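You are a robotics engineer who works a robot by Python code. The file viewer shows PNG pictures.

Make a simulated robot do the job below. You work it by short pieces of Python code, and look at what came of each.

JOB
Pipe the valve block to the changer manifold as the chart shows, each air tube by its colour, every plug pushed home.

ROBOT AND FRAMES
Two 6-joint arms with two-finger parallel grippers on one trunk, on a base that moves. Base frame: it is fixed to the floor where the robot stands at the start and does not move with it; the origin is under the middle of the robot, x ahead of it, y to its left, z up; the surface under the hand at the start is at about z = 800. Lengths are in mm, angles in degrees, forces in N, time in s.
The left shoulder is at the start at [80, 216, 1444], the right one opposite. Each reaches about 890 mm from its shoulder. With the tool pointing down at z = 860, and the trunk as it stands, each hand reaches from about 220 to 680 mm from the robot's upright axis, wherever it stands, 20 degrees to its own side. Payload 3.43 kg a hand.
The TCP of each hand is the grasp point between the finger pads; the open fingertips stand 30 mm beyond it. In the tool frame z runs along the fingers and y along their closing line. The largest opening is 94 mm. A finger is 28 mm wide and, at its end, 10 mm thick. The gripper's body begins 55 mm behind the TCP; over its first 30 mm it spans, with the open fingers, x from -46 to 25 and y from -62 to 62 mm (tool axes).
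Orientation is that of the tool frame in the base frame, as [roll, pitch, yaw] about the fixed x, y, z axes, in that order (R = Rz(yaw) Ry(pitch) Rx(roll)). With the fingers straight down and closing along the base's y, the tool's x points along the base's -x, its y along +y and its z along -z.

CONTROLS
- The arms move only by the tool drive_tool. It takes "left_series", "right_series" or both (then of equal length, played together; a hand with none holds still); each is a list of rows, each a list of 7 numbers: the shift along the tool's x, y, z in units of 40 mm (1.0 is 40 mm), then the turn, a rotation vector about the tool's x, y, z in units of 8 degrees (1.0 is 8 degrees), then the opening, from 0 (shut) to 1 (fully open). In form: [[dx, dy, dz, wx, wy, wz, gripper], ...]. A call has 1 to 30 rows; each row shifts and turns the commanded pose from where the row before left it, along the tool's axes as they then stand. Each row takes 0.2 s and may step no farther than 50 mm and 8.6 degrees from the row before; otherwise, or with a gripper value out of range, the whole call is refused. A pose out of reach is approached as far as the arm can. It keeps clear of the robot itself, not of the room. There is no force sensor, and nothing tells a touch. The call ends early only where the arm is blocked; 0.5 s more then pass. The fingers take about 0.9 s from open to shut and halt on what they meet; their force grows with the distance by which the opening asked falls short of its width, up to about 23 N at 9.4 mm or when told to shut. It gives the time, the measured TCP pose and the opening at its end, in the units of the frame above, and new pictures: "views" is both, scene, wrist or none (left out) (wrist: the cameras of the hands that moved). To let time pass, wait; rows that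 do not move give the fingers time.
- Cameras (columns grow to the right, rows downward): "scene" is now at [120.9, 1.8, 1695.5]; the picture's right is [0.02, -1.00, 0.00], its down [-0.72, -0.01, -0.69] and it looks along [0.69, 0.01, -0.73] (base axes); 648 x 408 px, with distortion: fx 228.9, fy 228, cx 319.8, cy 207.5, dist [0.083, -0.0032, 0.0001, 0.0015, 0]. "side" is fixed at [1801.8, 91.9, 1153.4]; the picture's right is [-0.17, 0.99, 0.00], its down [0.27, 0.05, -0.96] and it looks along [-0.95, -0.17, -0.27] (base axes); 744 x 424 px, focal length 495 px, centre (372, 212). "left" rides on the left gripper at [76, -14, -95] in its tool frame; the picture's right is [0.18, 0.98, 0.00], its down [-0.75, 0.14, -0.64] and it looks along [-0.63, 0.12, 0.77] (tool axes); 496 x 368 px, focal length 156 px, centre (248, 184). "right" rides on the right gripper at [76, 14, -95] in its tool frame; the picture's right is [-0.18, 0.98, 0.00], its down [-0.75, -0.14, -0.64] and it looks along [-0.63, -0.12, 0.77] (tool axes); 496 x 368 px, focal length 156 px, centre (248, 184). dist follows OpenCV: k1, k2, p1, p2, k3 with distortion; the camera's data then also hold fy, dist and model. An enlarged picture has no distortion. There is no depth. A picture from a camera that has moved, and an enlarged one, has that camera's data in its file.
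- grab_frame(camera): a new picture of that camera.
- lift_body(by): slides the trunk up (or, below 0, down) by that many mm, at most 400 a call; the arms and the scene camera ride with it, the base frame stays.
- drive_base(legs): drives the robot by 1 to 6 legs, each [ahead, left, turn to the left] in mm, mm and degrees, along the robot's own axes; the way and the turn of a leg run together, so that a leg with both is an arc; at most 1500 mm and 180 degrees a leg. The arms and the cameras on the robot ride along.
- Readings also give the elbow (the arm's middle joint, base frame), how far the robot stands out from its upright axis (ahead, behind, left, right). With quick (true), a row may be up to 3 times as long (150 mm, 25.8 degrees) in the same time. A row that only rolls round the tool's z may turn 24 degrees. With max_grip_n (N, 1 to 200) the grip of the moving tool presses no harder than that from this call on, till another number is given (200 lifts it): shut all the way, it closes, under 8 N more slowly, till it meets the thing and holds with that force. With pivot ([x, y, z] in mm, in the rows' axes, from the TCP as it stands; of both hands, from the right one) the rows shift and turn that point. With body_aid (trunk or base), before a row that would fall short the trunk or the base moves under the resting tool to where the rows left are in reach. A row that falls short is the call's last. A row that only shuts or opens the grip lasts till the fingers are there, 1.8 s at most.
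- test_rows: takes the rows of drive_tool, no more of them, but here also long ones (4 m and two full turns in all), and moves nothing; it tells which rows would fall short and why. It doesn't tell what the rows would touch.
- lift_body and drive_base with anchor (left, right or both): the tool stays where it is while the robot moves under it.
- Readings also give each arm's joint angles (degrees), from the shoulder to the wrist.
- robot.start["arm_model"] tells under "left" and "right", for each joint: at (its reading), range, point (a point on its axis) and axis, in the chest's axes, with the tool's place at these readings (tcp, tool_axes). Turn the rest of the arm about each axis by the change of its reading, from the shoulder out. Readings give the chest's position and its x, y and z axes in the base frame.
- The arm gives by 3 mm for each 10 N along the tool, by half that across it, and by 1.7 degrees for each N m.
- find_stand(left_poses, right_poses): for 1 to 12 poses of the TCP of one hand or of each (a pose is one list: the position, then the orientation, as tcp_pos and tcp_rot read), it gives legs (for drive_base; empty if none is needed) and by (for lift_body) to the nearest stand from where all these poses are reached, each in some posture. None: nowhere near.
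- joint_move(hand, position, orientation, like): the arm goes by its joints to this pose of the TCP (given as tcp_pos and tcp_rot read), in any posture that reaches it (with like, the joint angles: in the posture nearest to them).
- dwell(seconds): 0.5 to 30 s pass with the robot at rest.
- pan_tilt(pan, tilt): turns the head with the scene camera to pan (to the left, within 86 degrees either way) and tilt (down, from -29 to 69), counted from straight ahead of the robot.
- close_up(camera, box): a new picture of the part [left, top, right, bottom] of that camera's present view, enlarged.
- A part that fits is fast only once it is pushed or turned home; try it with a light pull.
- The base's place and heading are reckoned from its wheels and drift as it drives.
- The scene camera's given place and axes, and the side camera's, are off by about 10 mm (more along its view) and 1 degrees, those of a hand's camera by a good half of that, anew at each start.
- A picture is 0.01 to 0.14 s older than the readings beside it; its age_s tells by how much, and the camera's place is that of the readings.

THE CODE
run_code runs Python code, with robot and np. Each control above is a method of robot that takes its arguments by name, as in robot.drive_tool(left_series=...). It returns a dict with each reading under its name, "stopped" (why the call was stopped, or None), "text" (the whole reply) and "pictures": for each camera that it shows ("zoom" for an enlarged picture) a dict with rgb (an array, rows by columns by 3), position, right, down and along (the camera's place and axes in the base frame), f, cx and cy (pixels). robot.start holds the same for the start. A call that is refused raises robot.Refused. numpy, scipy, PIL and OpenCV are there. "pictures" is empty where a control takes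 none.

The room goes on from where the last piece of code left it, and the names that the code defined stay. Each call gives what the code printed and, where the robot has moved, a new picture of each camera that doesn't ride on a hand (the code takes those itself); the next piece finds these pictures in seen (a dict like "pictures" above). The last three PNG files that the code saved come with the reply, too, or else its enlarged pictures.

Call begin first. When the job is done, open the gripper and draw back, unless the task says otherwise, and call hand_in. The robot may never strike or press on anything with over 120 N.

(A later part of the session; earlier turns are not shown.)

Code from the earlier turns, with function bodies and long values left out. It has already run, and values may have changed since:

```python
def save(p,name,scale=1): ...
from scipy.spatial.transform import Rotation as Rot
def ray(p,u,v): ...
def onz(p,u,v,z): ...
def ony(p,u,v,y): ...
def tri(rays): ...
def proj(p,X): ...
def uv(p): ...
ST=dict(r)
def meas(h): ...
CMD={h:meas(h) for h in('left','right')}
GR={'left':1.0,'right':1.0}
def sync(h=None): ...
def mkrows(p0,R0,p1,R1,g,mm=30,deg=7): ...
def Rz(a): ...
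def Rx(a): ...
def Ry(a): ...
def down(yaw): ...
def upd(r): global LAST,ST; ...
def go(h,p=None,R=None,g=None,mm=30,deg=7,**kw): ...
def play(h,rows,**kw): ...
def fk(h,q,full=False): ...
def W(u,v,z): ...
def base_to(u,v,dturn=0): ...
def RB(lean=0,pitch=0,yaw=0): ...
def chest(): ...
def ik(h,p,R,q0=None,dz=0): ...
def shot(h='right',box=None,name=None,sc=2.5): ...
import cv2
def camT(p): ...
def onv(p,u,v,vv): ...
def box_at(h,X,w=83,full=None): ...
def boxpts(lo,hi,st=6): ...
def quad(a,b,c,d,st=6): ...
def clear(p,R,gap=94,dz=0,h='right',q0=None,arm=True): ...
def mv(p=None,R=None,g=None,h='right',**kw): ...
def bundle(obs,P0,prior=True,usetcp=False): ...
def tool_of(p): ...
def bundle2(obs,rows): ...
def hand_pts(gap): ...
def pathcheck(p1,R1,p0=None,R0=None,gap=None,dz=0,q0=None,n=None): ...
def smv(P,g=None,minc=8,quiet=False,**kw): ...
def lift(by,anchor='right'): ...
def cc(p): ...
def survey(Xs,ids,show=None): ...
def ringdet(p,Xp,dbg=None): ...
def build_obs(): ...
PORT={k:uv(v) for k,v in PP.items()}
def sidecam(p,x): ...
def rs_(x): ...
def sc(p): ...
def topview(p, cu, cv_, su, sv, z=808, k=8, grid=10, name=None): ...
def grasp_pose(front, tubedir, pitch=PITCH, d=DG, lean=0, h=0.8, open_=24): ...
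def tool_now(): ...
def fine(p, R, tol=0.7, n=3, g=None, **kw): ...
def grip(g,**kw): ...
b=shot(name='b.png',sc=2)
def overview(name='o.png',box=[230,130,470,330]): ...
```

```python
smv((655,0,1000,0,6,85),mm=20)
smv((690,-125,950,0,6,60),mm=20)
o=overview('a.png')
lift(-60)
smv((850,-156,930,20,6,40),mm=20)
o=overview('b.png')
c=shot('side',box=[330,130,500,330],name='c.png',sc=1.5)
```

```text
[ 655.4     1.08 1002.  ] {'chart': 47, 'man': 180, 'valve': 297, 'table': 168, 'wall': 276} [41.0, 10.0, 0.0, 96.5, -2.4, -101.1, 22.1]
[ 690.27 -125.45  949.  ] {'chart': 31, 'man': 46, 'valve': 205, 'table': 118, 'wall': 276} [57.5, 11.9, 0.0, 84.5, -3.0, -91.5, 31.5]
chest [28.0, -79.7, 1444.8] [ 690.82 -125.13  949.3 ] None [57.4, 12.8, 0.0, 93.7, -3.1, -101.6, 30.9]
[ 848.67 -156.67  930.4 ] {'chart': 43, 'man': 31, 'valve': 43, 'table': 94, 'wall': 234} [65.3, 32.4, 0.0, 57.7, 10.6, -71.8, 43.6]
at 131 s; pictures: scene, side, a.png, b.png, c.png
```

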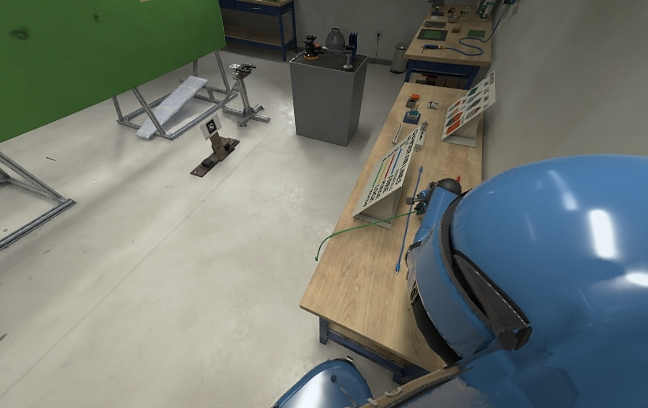

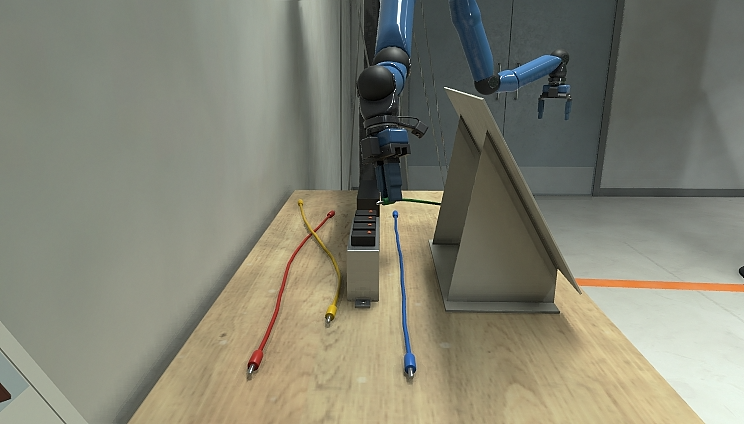

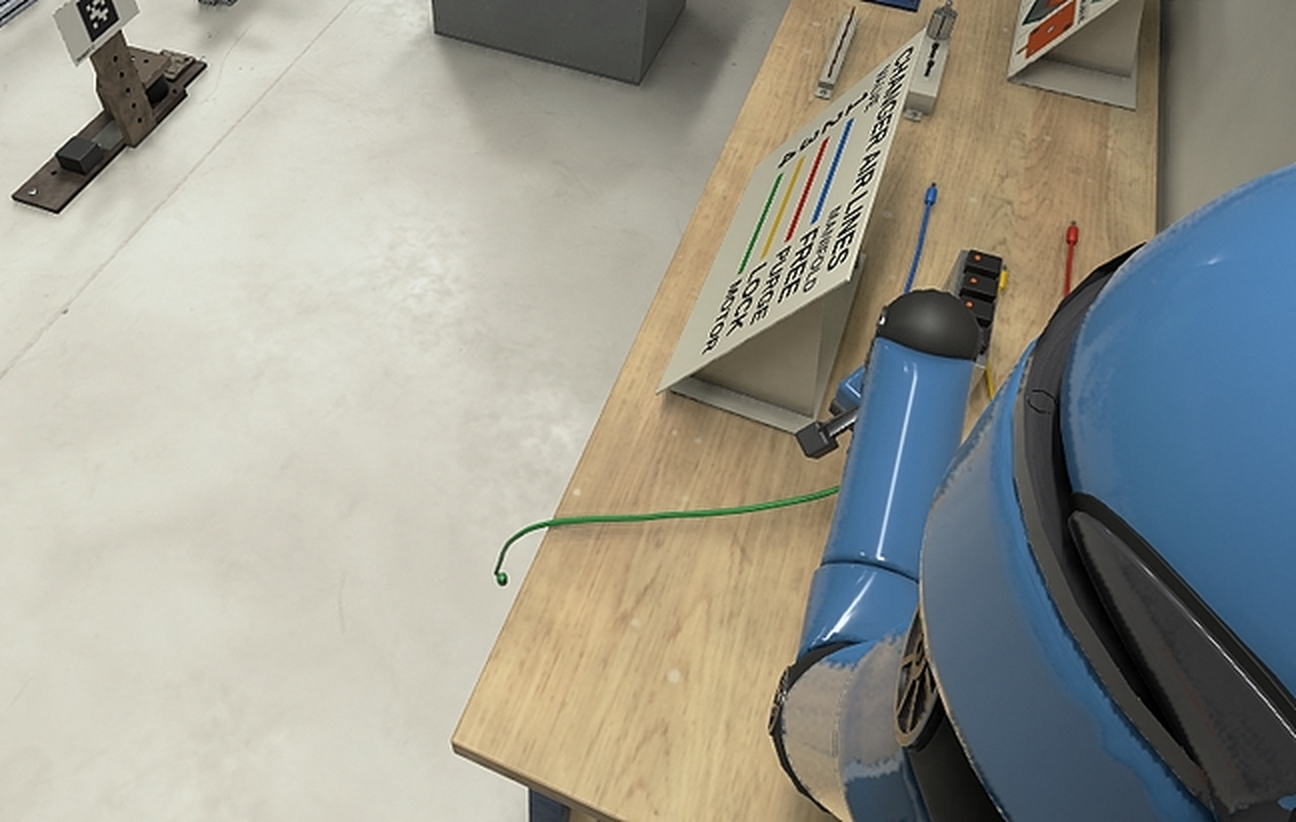

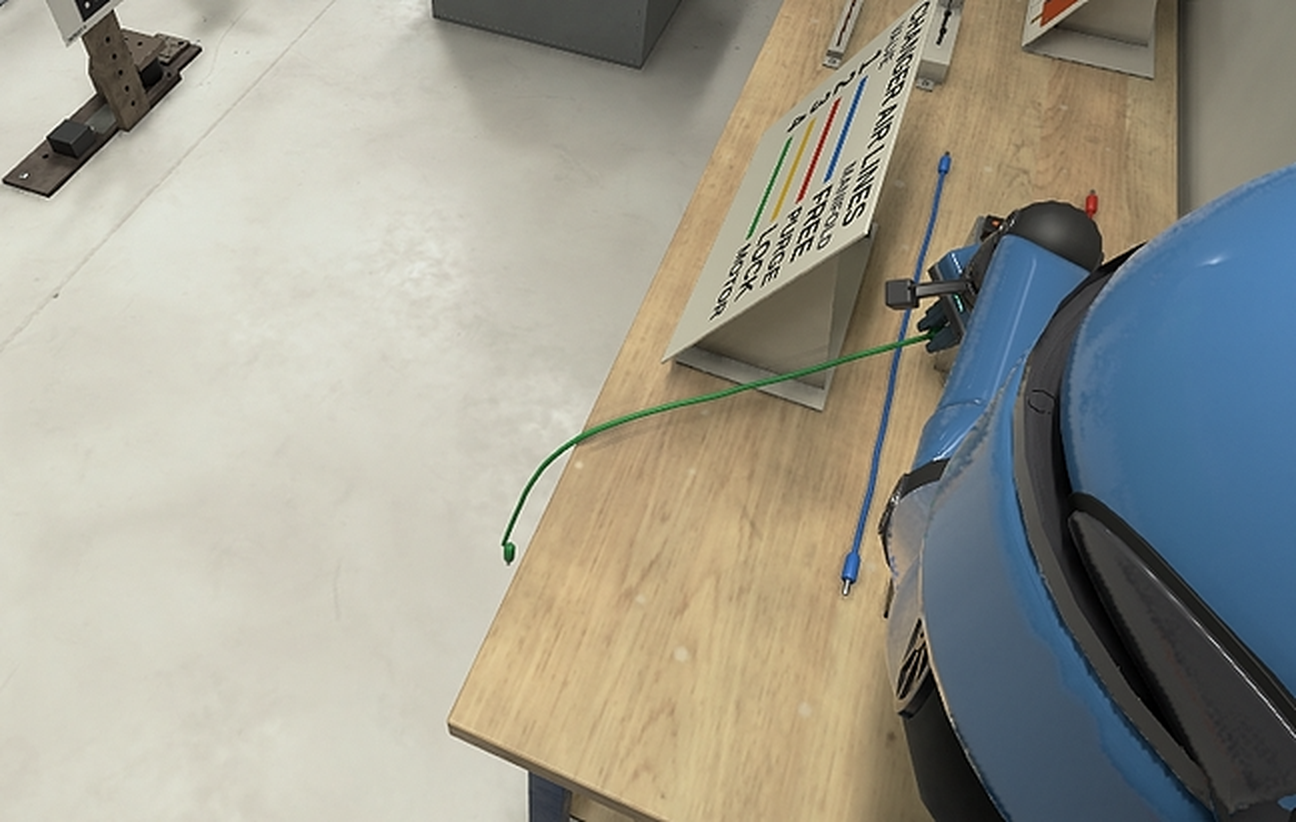

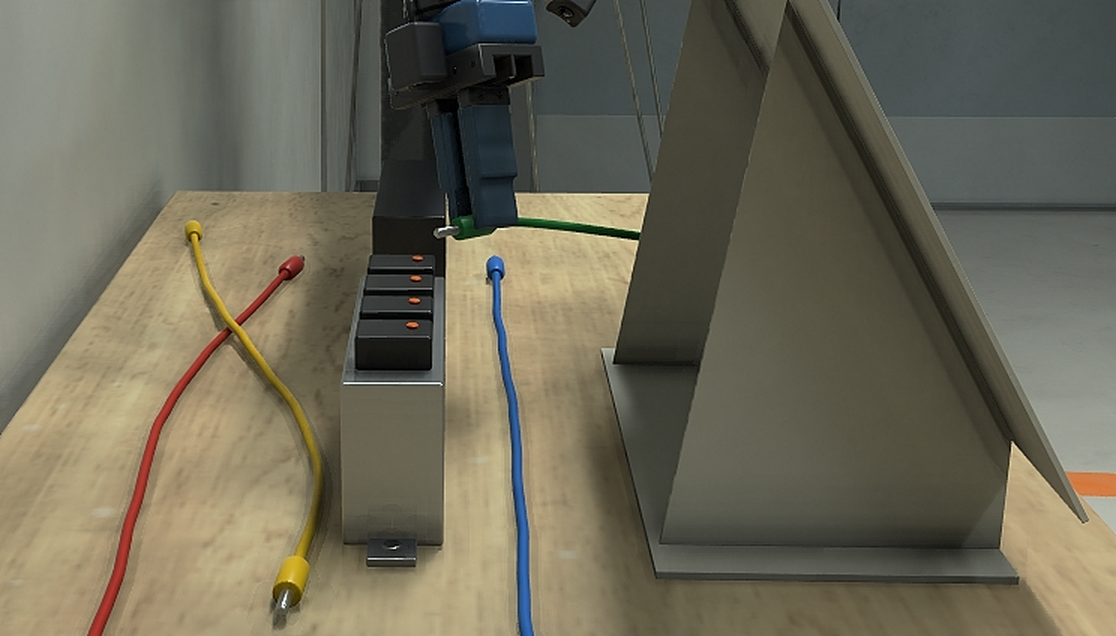

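```python
VA=W(0,1,0)
def RW(lean=0,pitch=0,yaw=0): return Rot.from_rotvec(-np.radians(lean)*VA).as_matrix()@RB(0,pitch,yaw)
assert np.allclose(RW(20,6,0),RB(20,6,0))
smv((860,-150,945,RW(20,6,85)),mm=20)
lift(-150)
smv((950,-145,945,RW(20,6,90)),mm=20)
lift(-180)
smv((1030,-140,935,RW(28,6,95)),mm=15)
upd(robot.pan_tilt(pan=-35,tilt=40))
o=overview('b.png',[200,130,470,380])
c=shot('side',box=[330,130,500,330],name='c.png',sc=1.5)
```

```text
[ 858.96 -148.23  945.6 ] {'chart': 55, 'man': 76, 'valve': 44, 'table': 97, 'wall': 237} [61.3, 29.0, 0.0, 64.8, 0.3, -67.3, 2.7]
chest [28.5, -79.8, 1295.9] [ 859.24 -148.38  946.1 ] None [61.3, 33.3, 0.0, 84.7, 0.3, -91.5, 2.9]
[ 950.94 -144.81  943.  ] {'chart': 46, 'man': 96, 'valve': 22, 'table': 111, 'wall': 257} [60.9, 50.2, 0.0, 53.0, 1.1, -77.4, -1.9]
chest [28.5, -81.4, 1114.5] [ 950.94 -144.81  943.1 ] None [60.9, 62.1, 0.0, 62.6, 1.1, -98.9, -1.4]
[1030.26 -139.44  934.6 ] {'chart': 49, 'man': 58, 'valve': 23, 'table': 101, 'wall': 260} [60.3, 74.0, 0.0, 32.3, 1.1, -72.4, -6.5]
at 146 s; pictures: scene, side, b.png, c.png
```

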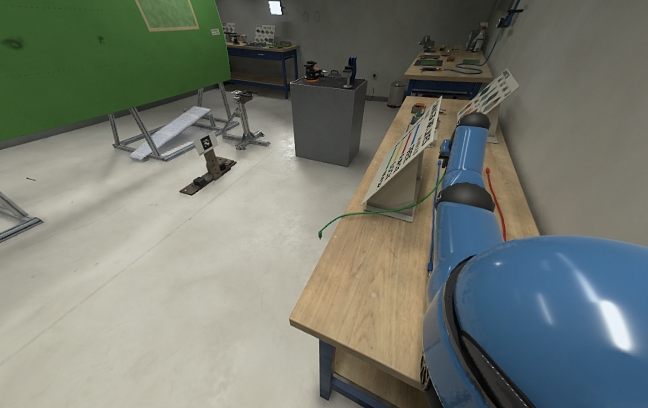

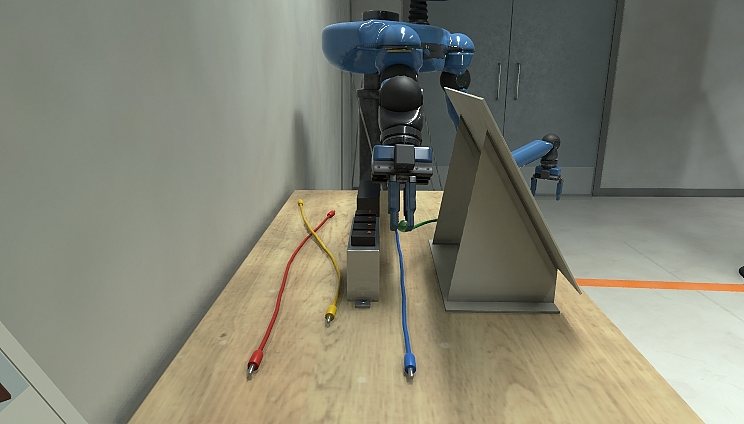

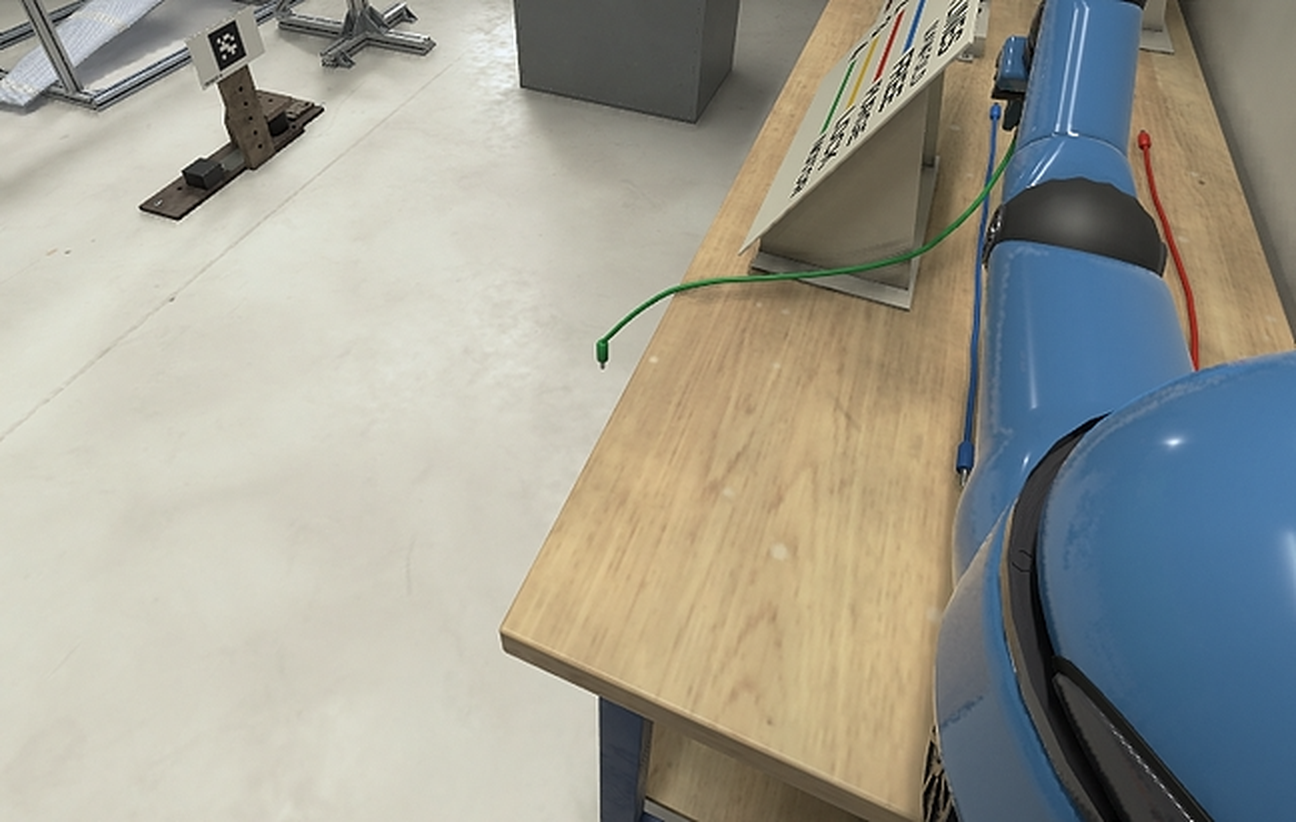

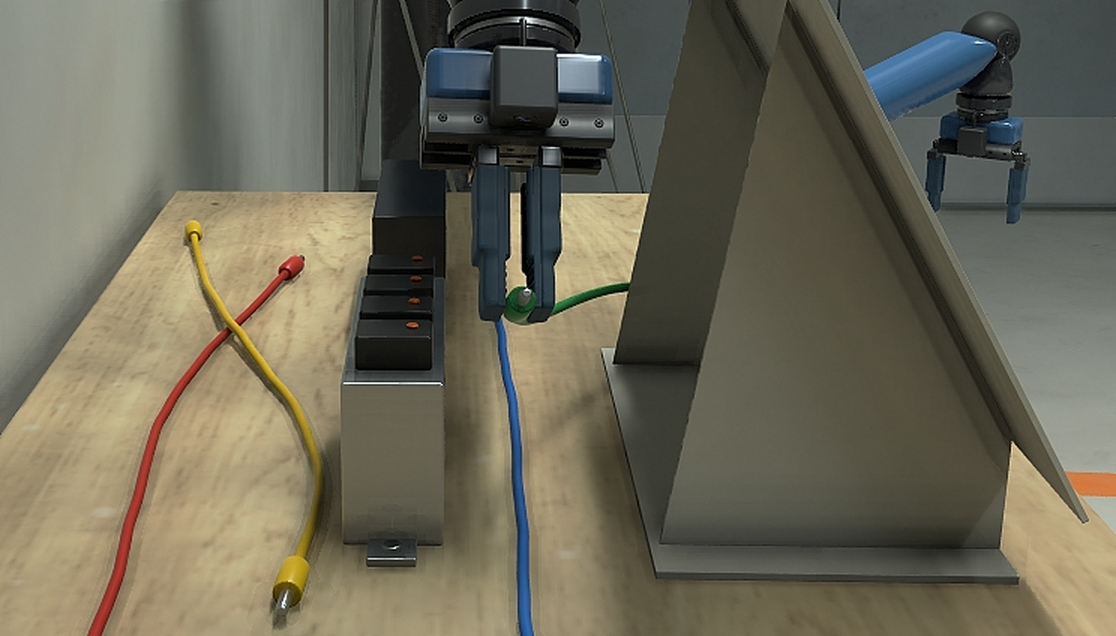

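```python
TIP=np.array([-38.3,0,28.7])
def tip_pose(P,R): return W(*P)-R@TIP
R=RW(14,6,0);p=tip_pose(PORT['v0']+[0,10,0],R);print(uv(p),clear(p,R,12.5),clear(tip_pose(PORT['v0']+[0,-16,0],R),R,12.5))
smv((990,-135,925,RW(22,6,55)),mm=15)
smv((960,-128,905,RW(16,6,15)),mm=15)
smv((*uv(p),R),mm=10)
def sidezoom(Pw,w=62,name='c.png',k=2):
    full=sc(robot.start['pictures']['side']);q=proj(full,Pw);h=w*424/744
    z=shot('side',box=[int(q[0]-w/2),int(q[1]-h/2),int(q[0]+w/2),int(q[1]+h/2)]);z=sc(z)
    if name: save(z,name,k)
    return z
c=sidezoom(W(*(PORT['v0']+[0,20,10])),124)
print(c['f'])
a=shot(box=[190,110,330,230],name='a.png')
```

```text
[ 929.56 -125.46  872.41] {'q': [57, 61, 54, -7, -101, 91], 'ikerr': 0.0, 'chart': 27, 'man': 48, 'valve': 34, 'table': 37, 'wall': 277} {'q': [59, 61, 54, -6, -101, 89], 'ikerr': 0.0, 'chart': 50, 'man': 40, 'valve': 8, 'table': 37, 'wall': 271}
[ 989.77 -136.28  925.8 ] {'chart': 31, 'man': 80, 'valve': 23, 'table': 88, 'wall': 266} [58.7, 68.1, 0.0, 45.8, -3.9, -87.1, 35.3]
[ 958.67 -126.67  906.1 ] {'chart': 15, 'man': 80, 'valve': 20, 'table': 69, 'wall': 274} [57.4, 67.7, 0.0, 45.1, -6.1, -95.5, 76.0]
[ 929.55 -127.88  872.1 ] {'chart': 20, 'man': 48, 'valve': 31, 'table': 37, 'wall': 277} [57.2, 60.9, 0.0, 53.8, -6.5, -100.8, 90.7]
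2956.5
at 153 s; pictures: scene, side, c.png, a.png
```

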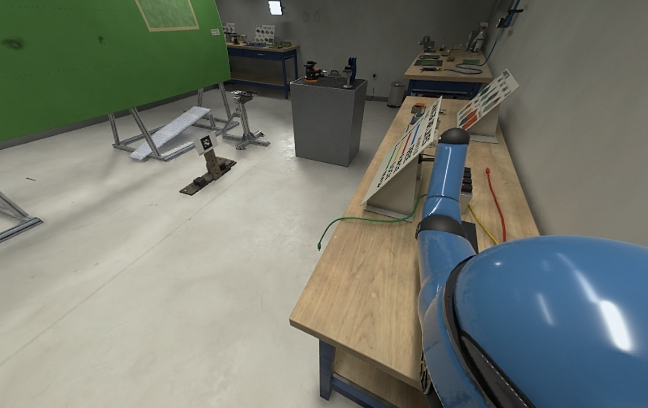

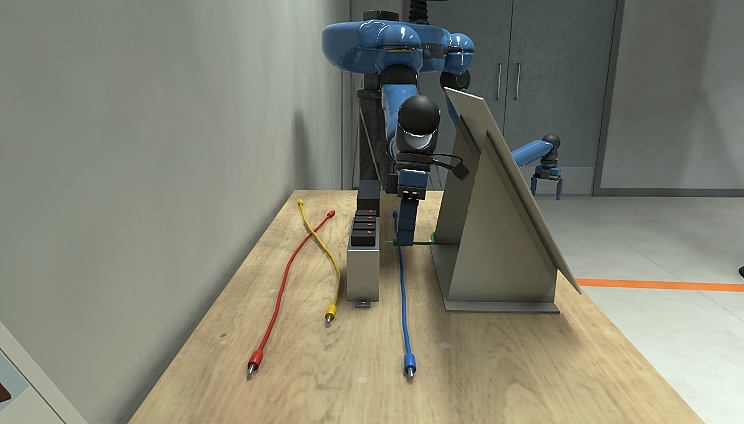

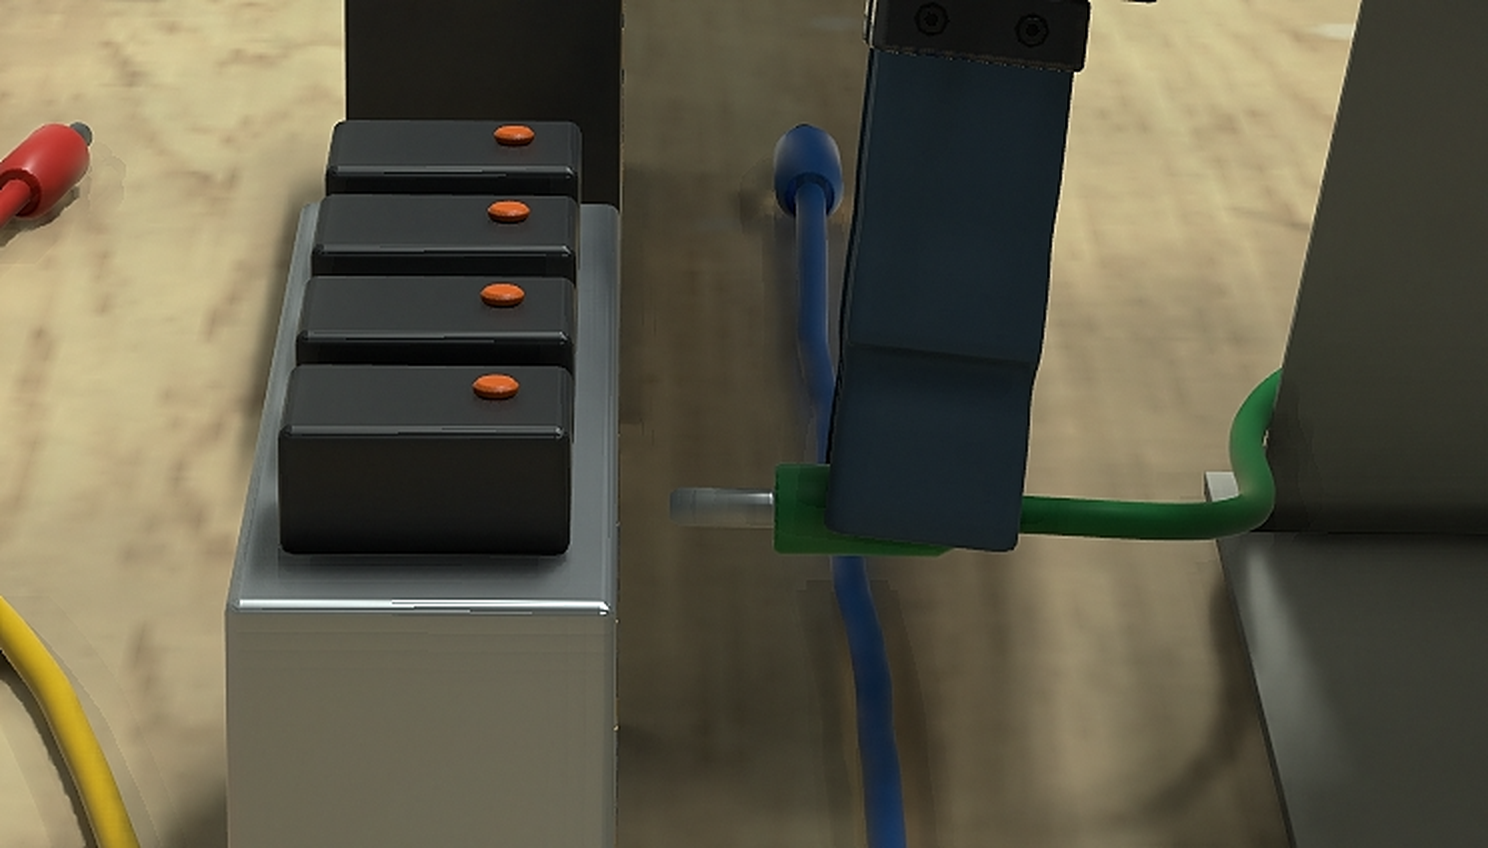

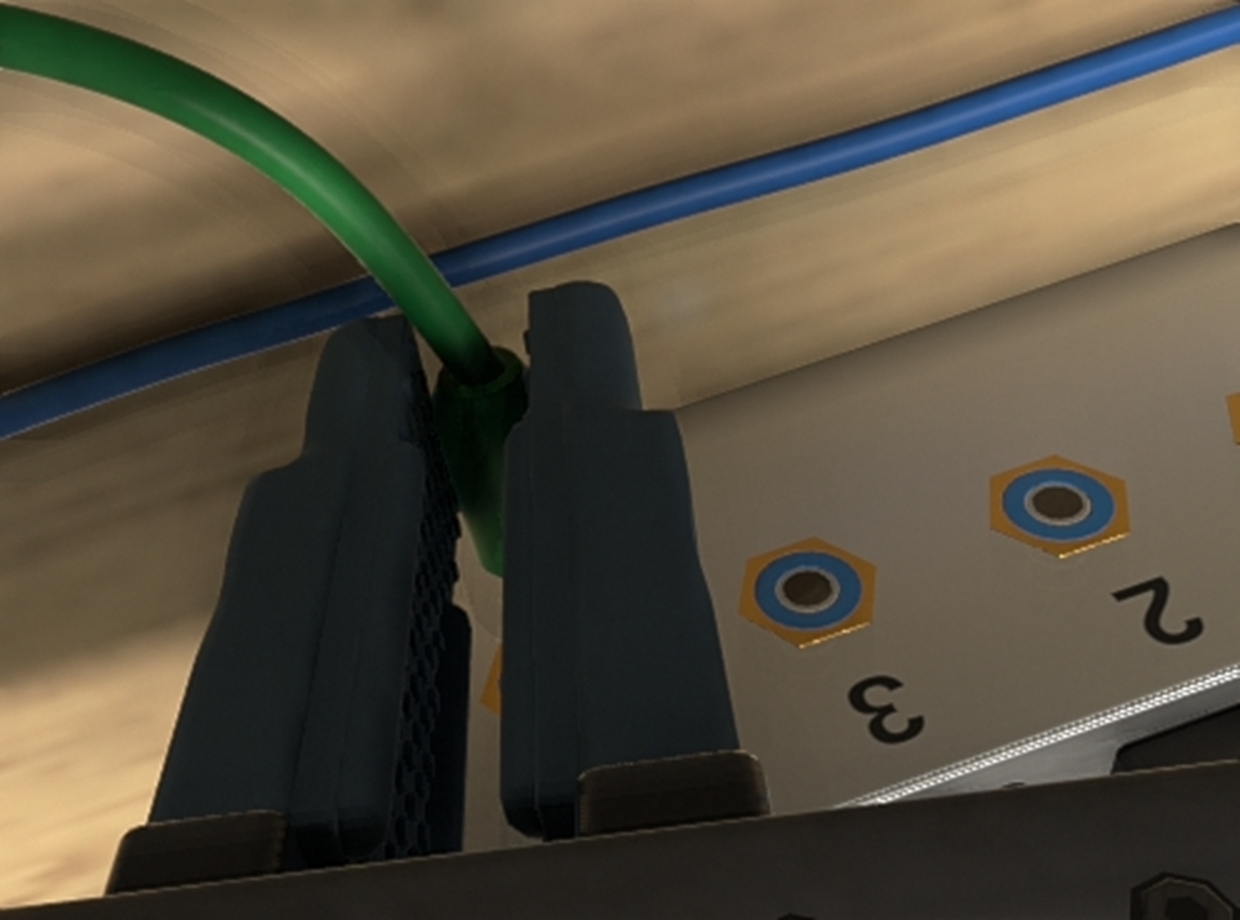

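```python
ac_=cc(a);pt,Rt=ac_['tool']
def in_tool(p,x,y,plane=('x',14)):
    o,d=ray(p,x,y);pt,Rt=p['tool'];o=Rt.T@(o-pt);d=Rt.T@d;i='xyz'.index(plane[0]);return o+d*(plane[1]-o[i])/d[i]
for pl in(('x',14),('z',30)): print(pl,in_tool(ac_,408/2.5,316/2.5,pl),in_tool(ac_,529/2.5,291/2.5,pl))
b_=cc(b) if False else None
for k in range(4): print(k,proj(c,W(*PORT[f'v{k}']))*2)
print('tip model',proj(c,pt+Rt@TIP)*2,'finger corners',[proj(c,pt+Rt@np.array([x,16,30]))*2 for x in(-14,14)])
def ringfix(target,verbose=False):
    """shift (world) to add to the tool pose, from the neighbour rings in the hand camera"""
    full=cc(shot());rays=[];row=target[0];ims=[]
    for k in range(4):
        key=row+str(k)
        if key==target or key in DONE: continue
        Xp=W(*PORT[key]);q=proj(full,Xp)
        if not(15<q[0]<480 and 15<q[1]<350): continue
        p=cc(shot(box=box_at('right',Xp,83,full)));d=ringdet(p,Xp)
        if d is not None: rays.append((key,Xp,*ray(p,*d)))
    return full['tool'],rays
DONE=set()
(pt,Rt),rays=ringfix('v0')
for key,Xp,o,d in rays:
    e=(Xp-o)-d*((Xp-o)@d);print(key,uv(e),'tool y',e@Rt[:,1])
```

```text
('x', 14) [14.   -6.04 27.35] [14.    8.   28.27]
('z', 30) [12.65 -6.58 30.  ] [13.13  7.85 30.  ]
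0 [616.97 490.2 ]
1 [615.42 580.67]
2 [613.72 679.58]
3 [611.86 788.17]
tip model [674.47 493.84] finger corners [array([835.29, 531.02]), array([1021.14,  552.8 ])]
v1 [-0.05  0.66 -0.83] tool y -0.25015491722194655
v2 [-0.37  0.47 -0.87] tool y -0.5721920146310312
v3 [-0.62  0.2  -0.97] tool y -0.8409905768269056
at 153 s; pictures: 298_zoom.png, 299_zoom.png, 300_zoom.png
```

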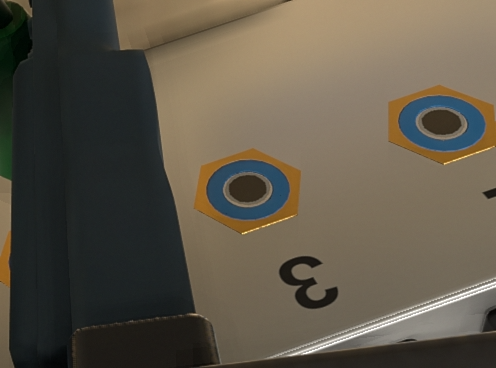

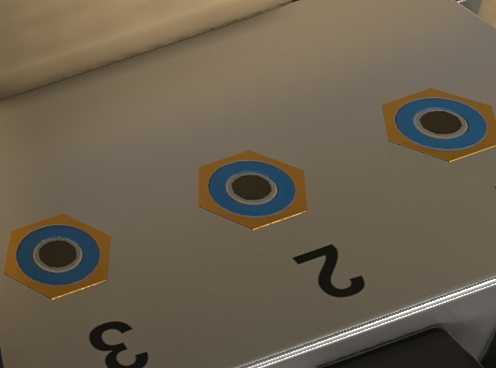

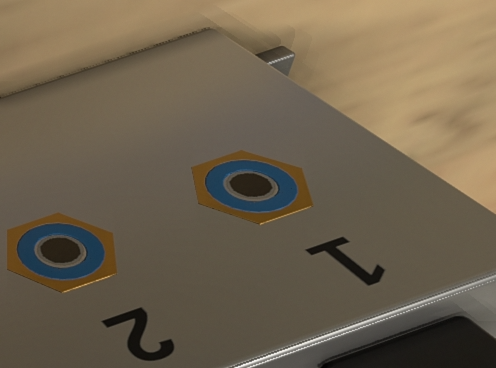

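```python
Y0=0.8
def cmask(im,col):
    im=cv2.GaussianBlur(im,(3,3),0.6).astype(float);r,g,b=im[...,0],im[...,1],im[...,2]
    if col=='green': return (g-r)>0.12*g+3
    if col=='blue': return ((b-r)>0.35*b+3)
    if col=='red': return (r-g)>0.42*r+3
    if col=='yellow': return ((r-b)>0.68*r+2)&(g>0.55*r)
def side_sleeve(col,Pfront,name=None):
    z=sidezoom(Pfront+W(0,10,5),124,None);q=proj(z,Pfront);k=z['f']/((Pfront-z['position'])@z['along'])
    m=cmask(z['rgb'],col).astype(np.uint8)
    x0,x1,y0,y1=[int(t) for t in(q[0]-7*k,q[0]+12*k,q[1]-13*k,q[1]+13*k)];y0=max(y0,0)
    sub=m[y0:y1,x0:x1];n,lab,st,_=cv2.connectedComponentsWithStats(sub)
    sub=lab==1+np.argmax(st[1:,4]);colsum=sub.sum(0);xf=np.argmax(colsum>9.5*k)
    sel=slice(xf+max(2,int(.8*k)),xf+int(3.5*k));rows=sub[:,sel].mean(1);yy=np.arange(len(rows))+.5
    yc=(rows*yy).sum()/rows.sum();hgt=rows.sum()/k
    band=sub[int(yc-5.5*k):int(yc+5.5*k),max(xf-4,0):xf+4];xe=xf+4-band.mean(0).sum()
    pix=np.array([x0+xe,y0+yc])
    if name:
        im=cv2.resize(z['rgb'],None,fx=2,fy=2,interpolation=cv2.INTER_CUBIC);cv2.drawMarker(im,tuple(int(t*2) for t in pix),(255,255,255),cv2.MARKER_CROSS,30,1)
        for key,P in PORT.items(): cv2.drawMarker(im,tuple(int(t*2) for t in proj(z,W(*P))),(255,0,255),cv2.MARKER_CROSS,24,1)
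        save(im,name)
    return z,pix,hgt
def measure(target,col,name='c.png',tilt=0.0):
    (pt,Rt),rays=ringfix(target)
    if rays:
        w=[];es=[]
        for key,Xp,o,d in rays:
            e=(Xp-o)-d*((Xp-o)@d);es.append(e@Rt[:,1]);w.append(1/abs(int(key[1])-int(target[1]))**2)
        ey=np.average(es,weights=w)
    else: ey=0
    ax=-VA;front=pt+Rt@TIP-16*ax
    z,pix,hgt=side_sleeve(col,front,name)
    o,d=ray(z,*pix);n=Rt[:,1];F=o+d*(((pt+n*(Y0+ey))-o)@n)/(d@n)
    tip=F+16*ax+np.array([0,0,16*np.sin(np.radians(tilt))]);err=uv(tip)-PORT[target]
    print('tip-port',err,'rings',[r[0] for r in rays],'ey',round(ey,2),'dia',round(hgt,1),'tip in tool',Rt.T@(tip-pt),'tool',uv(pt))
    return err,Rt.T@(tip-pt)
def nudge(d,mm=3):
    pt,Rt=meas('right');dw=W(*d);n=int(max(1,np.ceil(np.linalg.norm(dw)/mm)))
    row=[float(x) for x in Rt.T@dw/n/40]+[0,0,0,GR['right']]
    ok=play('right',[row]*n);sync('right');return ok
e,t=measure('v0','green');TIP=np.array([t[0],0,t[2]])
for d in([0,0,0],[0,-2,2.0],[1,0,0],[1,0,0],[-1,0,0],[-1,0,0],[0,0,0.7],[0,0,-0.7]):
    nudge(d);print(d,end=' ');e,t=measure('v0','green')
```

```text
tip-port [ 1.21  8.03 -2.13] rings ['v1', 'v2', 'v3'] ey -0.36 dia 13.9 tip in tool [-38.85   0.46  30.71] tool [ 929.85 -126.73  872.13]
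[0, 0, 0] tip-port [ 1.18  7.98 -2.19] rings ['v1', 'v2', 'v3'] ey -0.54 dia 13.7 tip in tool [-38.92   0.26  30.79] tool [ 929.95 -126.69  872.18]
[0, -2, 2.0] tip-port [1.82 6.29 0.08] rings ['v1', 'v2', 'v3'] ey 0.14 dia 13.9 tip in tool [-38.93   0.94  29.67] tool [ 930.26 -128.49  873.22]
[1, 0, 0] tip-port [ 2.92  6.63 -0.14] rings ['v1', 'v2', 'v3'] ey -0.03 dia 13.8 tip in tool [-39.27   0.78  30.48] tool [ 931.31 -127.73  873.78]
[1, 0, 0] tip-port [4.53 6.   0.48] rings ['v1', 'v2', 'v3'] ey -0.63 dia 13.8 tip in tool [-39.47   0.16  29.92] tool [ 933.64 -128.22  873.99]
[-1, 0, 0] tip-port [3.76 5.77 0.04] rings ['v1', 'v2', 'v3'] ey -0.17 dia 13.8 tip in tool [-38.75   0.63  30.19] tool [ 932.33 -129.15  873.79]
[-1, 0, 0] tip-port [ 3.01  5.29 -0.17] rings ['v1', 'v2', 'v3'] ey 0.33 dia 13.9 tip in tool [-37.94   1.14  30.61] tool [ 931.01 -130.38  873.93]
[0, 0, 0.7] tip-port [2.9  5.99 0.32] rings ['v1', 'v2', 'v3'] ey 0.31 dia 13.7 tip in tool [-38.69   1.13  29.34] tool [ 931.22 -129.05  873.1 ]
[0, 0, -0.7] tip-port [ 1.97  5.75 -1.06] rings ['v1', 'v2', 'v3'] ey 0.36 dia 13.7 tip in tool [-39.06   1.16  30.5 ] tool [ 929.96 -128.83  872.83]
at 159 s; pictures: scene, side, c.png
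```

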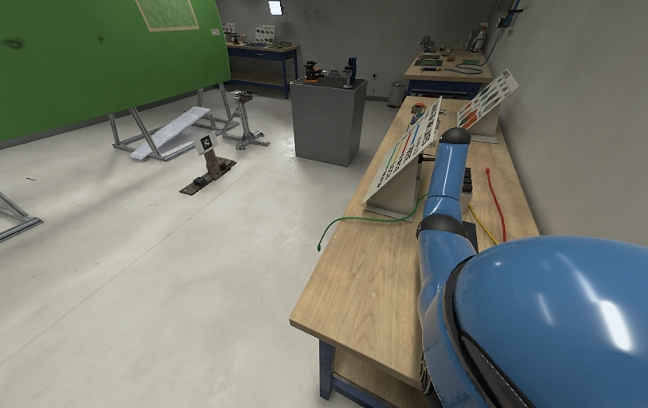

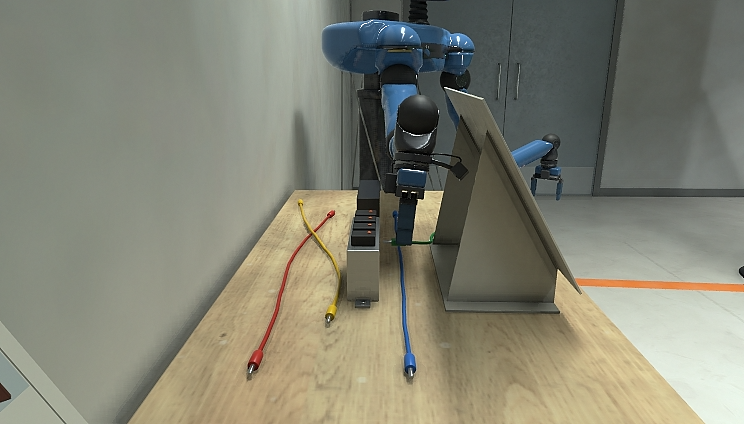

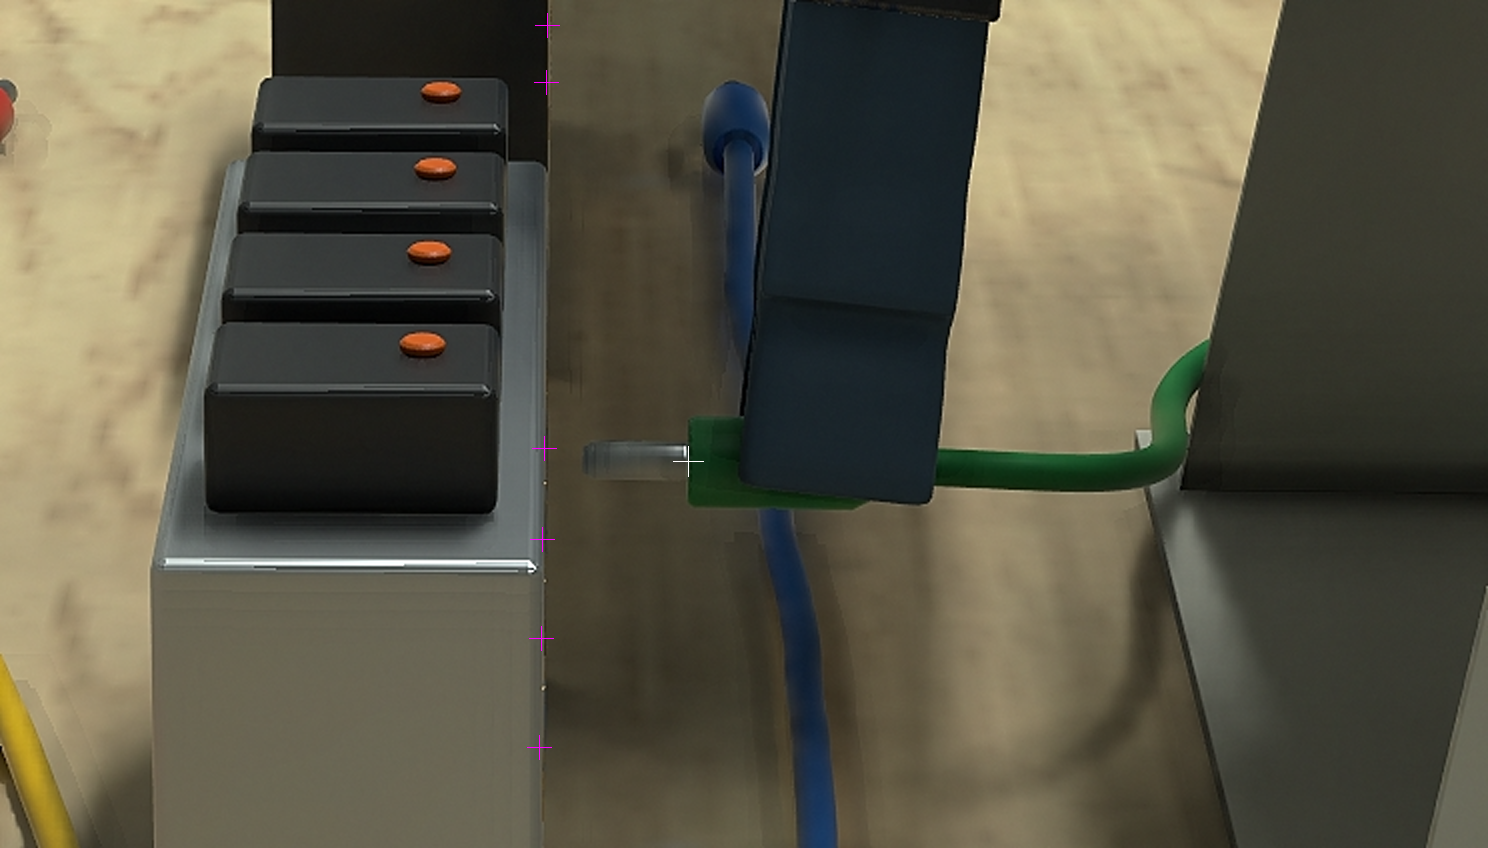

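```python
def align(target,col,gap=2.0,tol=0.55,n=8,bias=(0,0,-0.3),tilt=0.0):
    global TIP
    for i in range(n):
        e,t=measure(target,col,tilt=tilt);TIP=np.array([t[0],0,t[2]]);d=np.array([0,gap,0])+bias-e
        if np.hypot(d[0],d[2])<tol and abs(d[1])<1.0: return True
        if np.abs(d).max()>12: raise RuntimeError('far off')
        if np.hypot(d[0],d[2])>1.5 and e[1]>gap: d[1]*=0.6
        nudge(d)
    return False
if align('v0','green'):
    nudge([0,-7,0],mm=1.5);e,t=measure('v0','green')
```

```text
tip-port [ 1.98  5.75 -1.1 ] rings ['v1', 'v2', 'v3'] ey 0.36 dia 13.9 tip in tool [-39.05   1.16  30.55] tool [ 929.96 -128.83  872.83]
tip-port [-0.11  3.18 -0.45] rings ['v1', 'v2', 'v3'] ey -0.33 dia 13.8 tip in tool [-39.05   0.48  30.67] tool [ 928.54 -131.36  873.72]
tip-port [ 0.17  2.86 -0.37] rings ['v1', 'v2', 'v3'] ey -0.37 dia 13.7 tip in tool [-39.38   0.44  31.1 ] tool [ 928.76 -131.31  874.19]
tip-port [-0.51 -3.89  0.9 ] rings ['v1', 'v2', 'v3'] ey 0.28 dia 13.7 tip in tool [-39.     1.03  29.84] tool [ 927.56 -138.59  874.11]
at 161 s; pictures: scene, side, c.png
```

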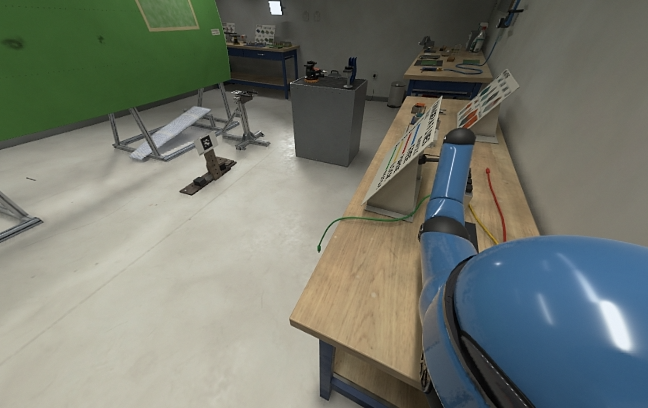

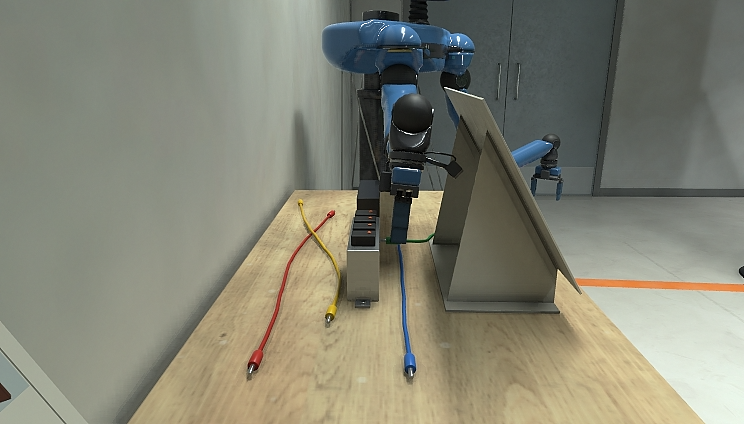

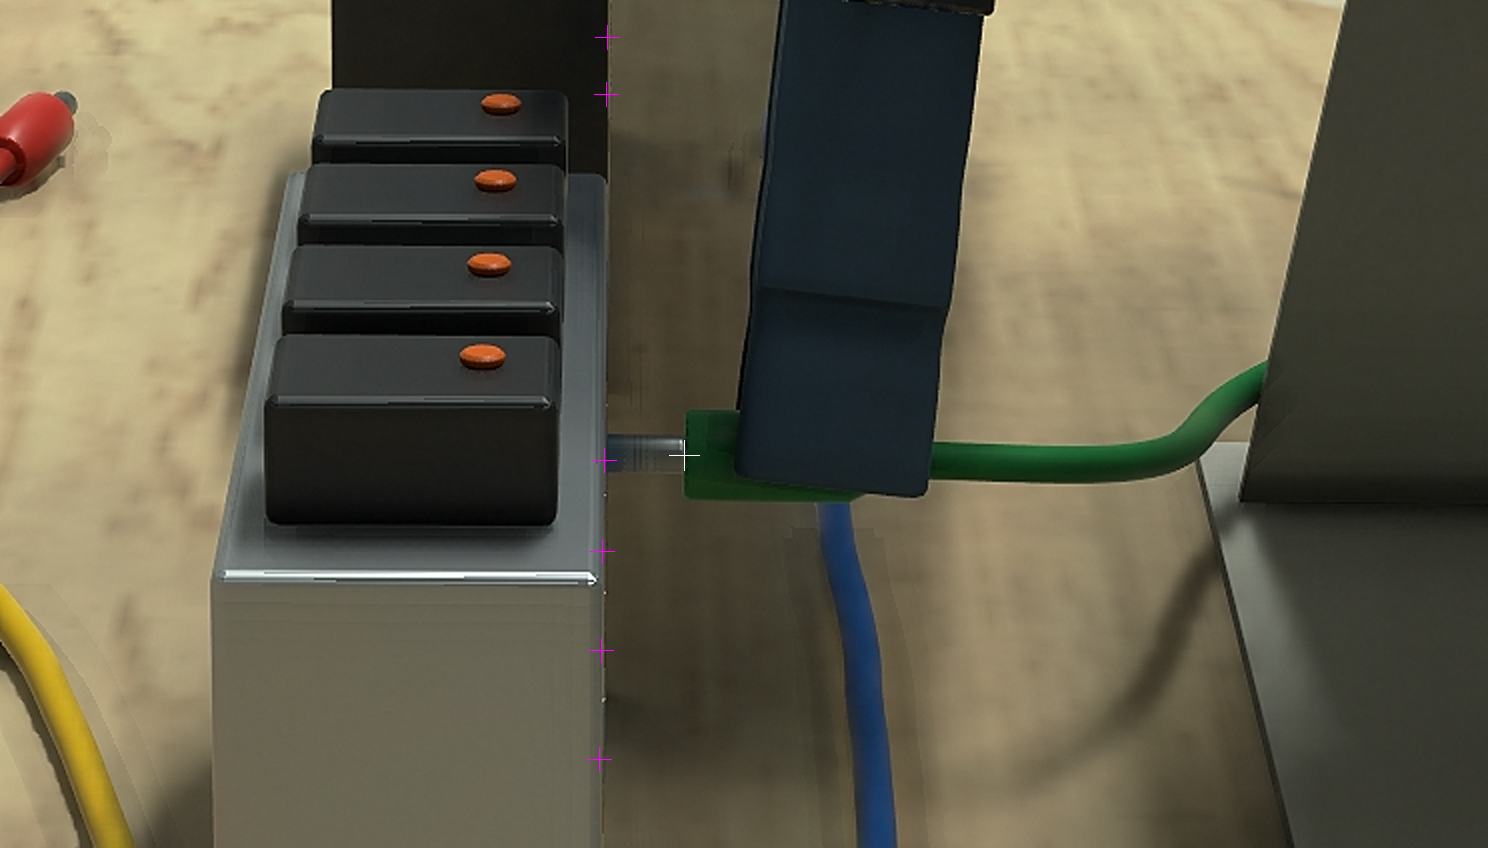

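```python
nudge([0,-6,0],mm=1.5);e,t=measure('v0','green')
nudge([0,-5,0],mm=1.5);e,t=measure('v0','green')
```

```text
tip-port [-0.45 -9.24  1.09] rings ['v1', 'v2', 'v3'] ey -0.5 dia 13.7 tip in tool [-38.61   0.26  30.16] tool [ 928.35 -144.35  874.97]
tip-port [ -0.5  -10.49   1.11] rings ['v1', 'v2', 'v3'] ey -0.4 dia 13.6 tip in tool [-39.64   0.36  29.99] tool [ 928.24 -144.7   874.86]
at 163 s; pictures: scene, side, c.png
```

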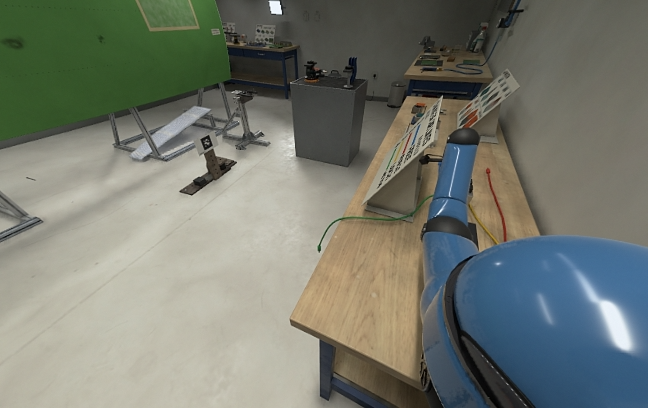

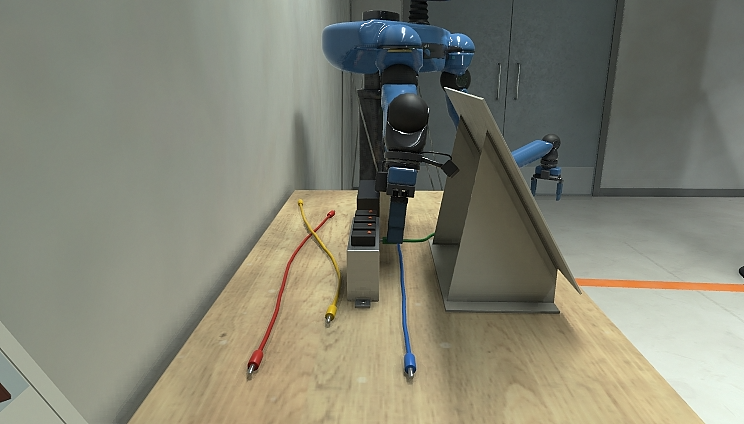

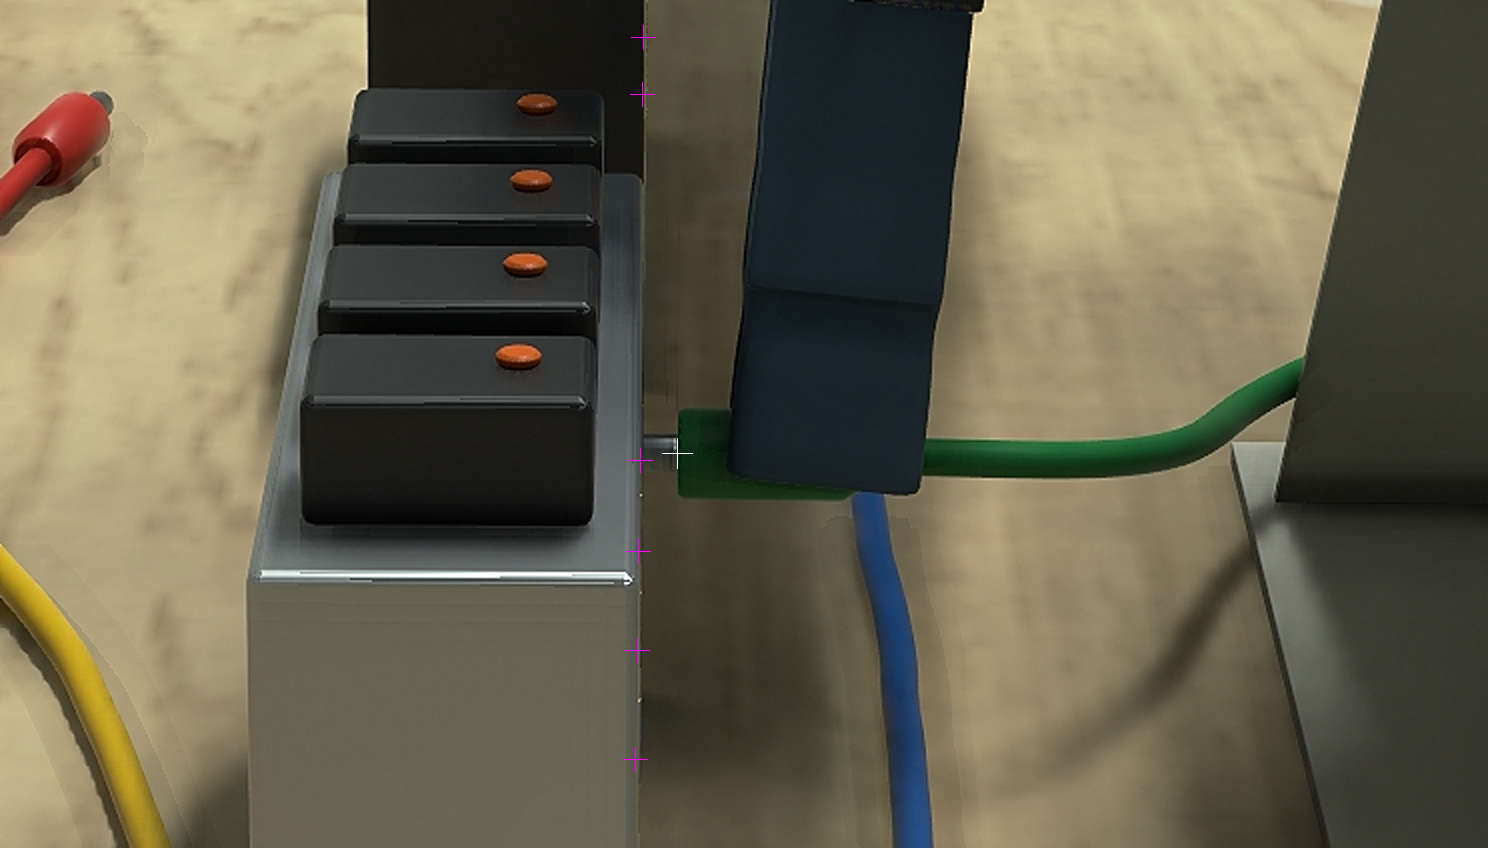

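```python
print(ST['right_tcp_rot'])
nudge([0,-3,0],mm=1.0);e,t=measure('v0','green');print(ST['right_tcp_rot'],ST['right_finger_gap'])
```

```text
[166.0, 5.4, 97.5]
tip-port [ -0.24 -11.44   1.29] rings ['v1', 'v2', 'v3'] ey 0.24 dia 13.4 tip in tool [-38.12   0.97  28.69] tool [ 928.07 -147.42  873.96]
[166.0, 5.2, 97.7] 12.5
at 164 s; pictures: scene, side, c.png
```

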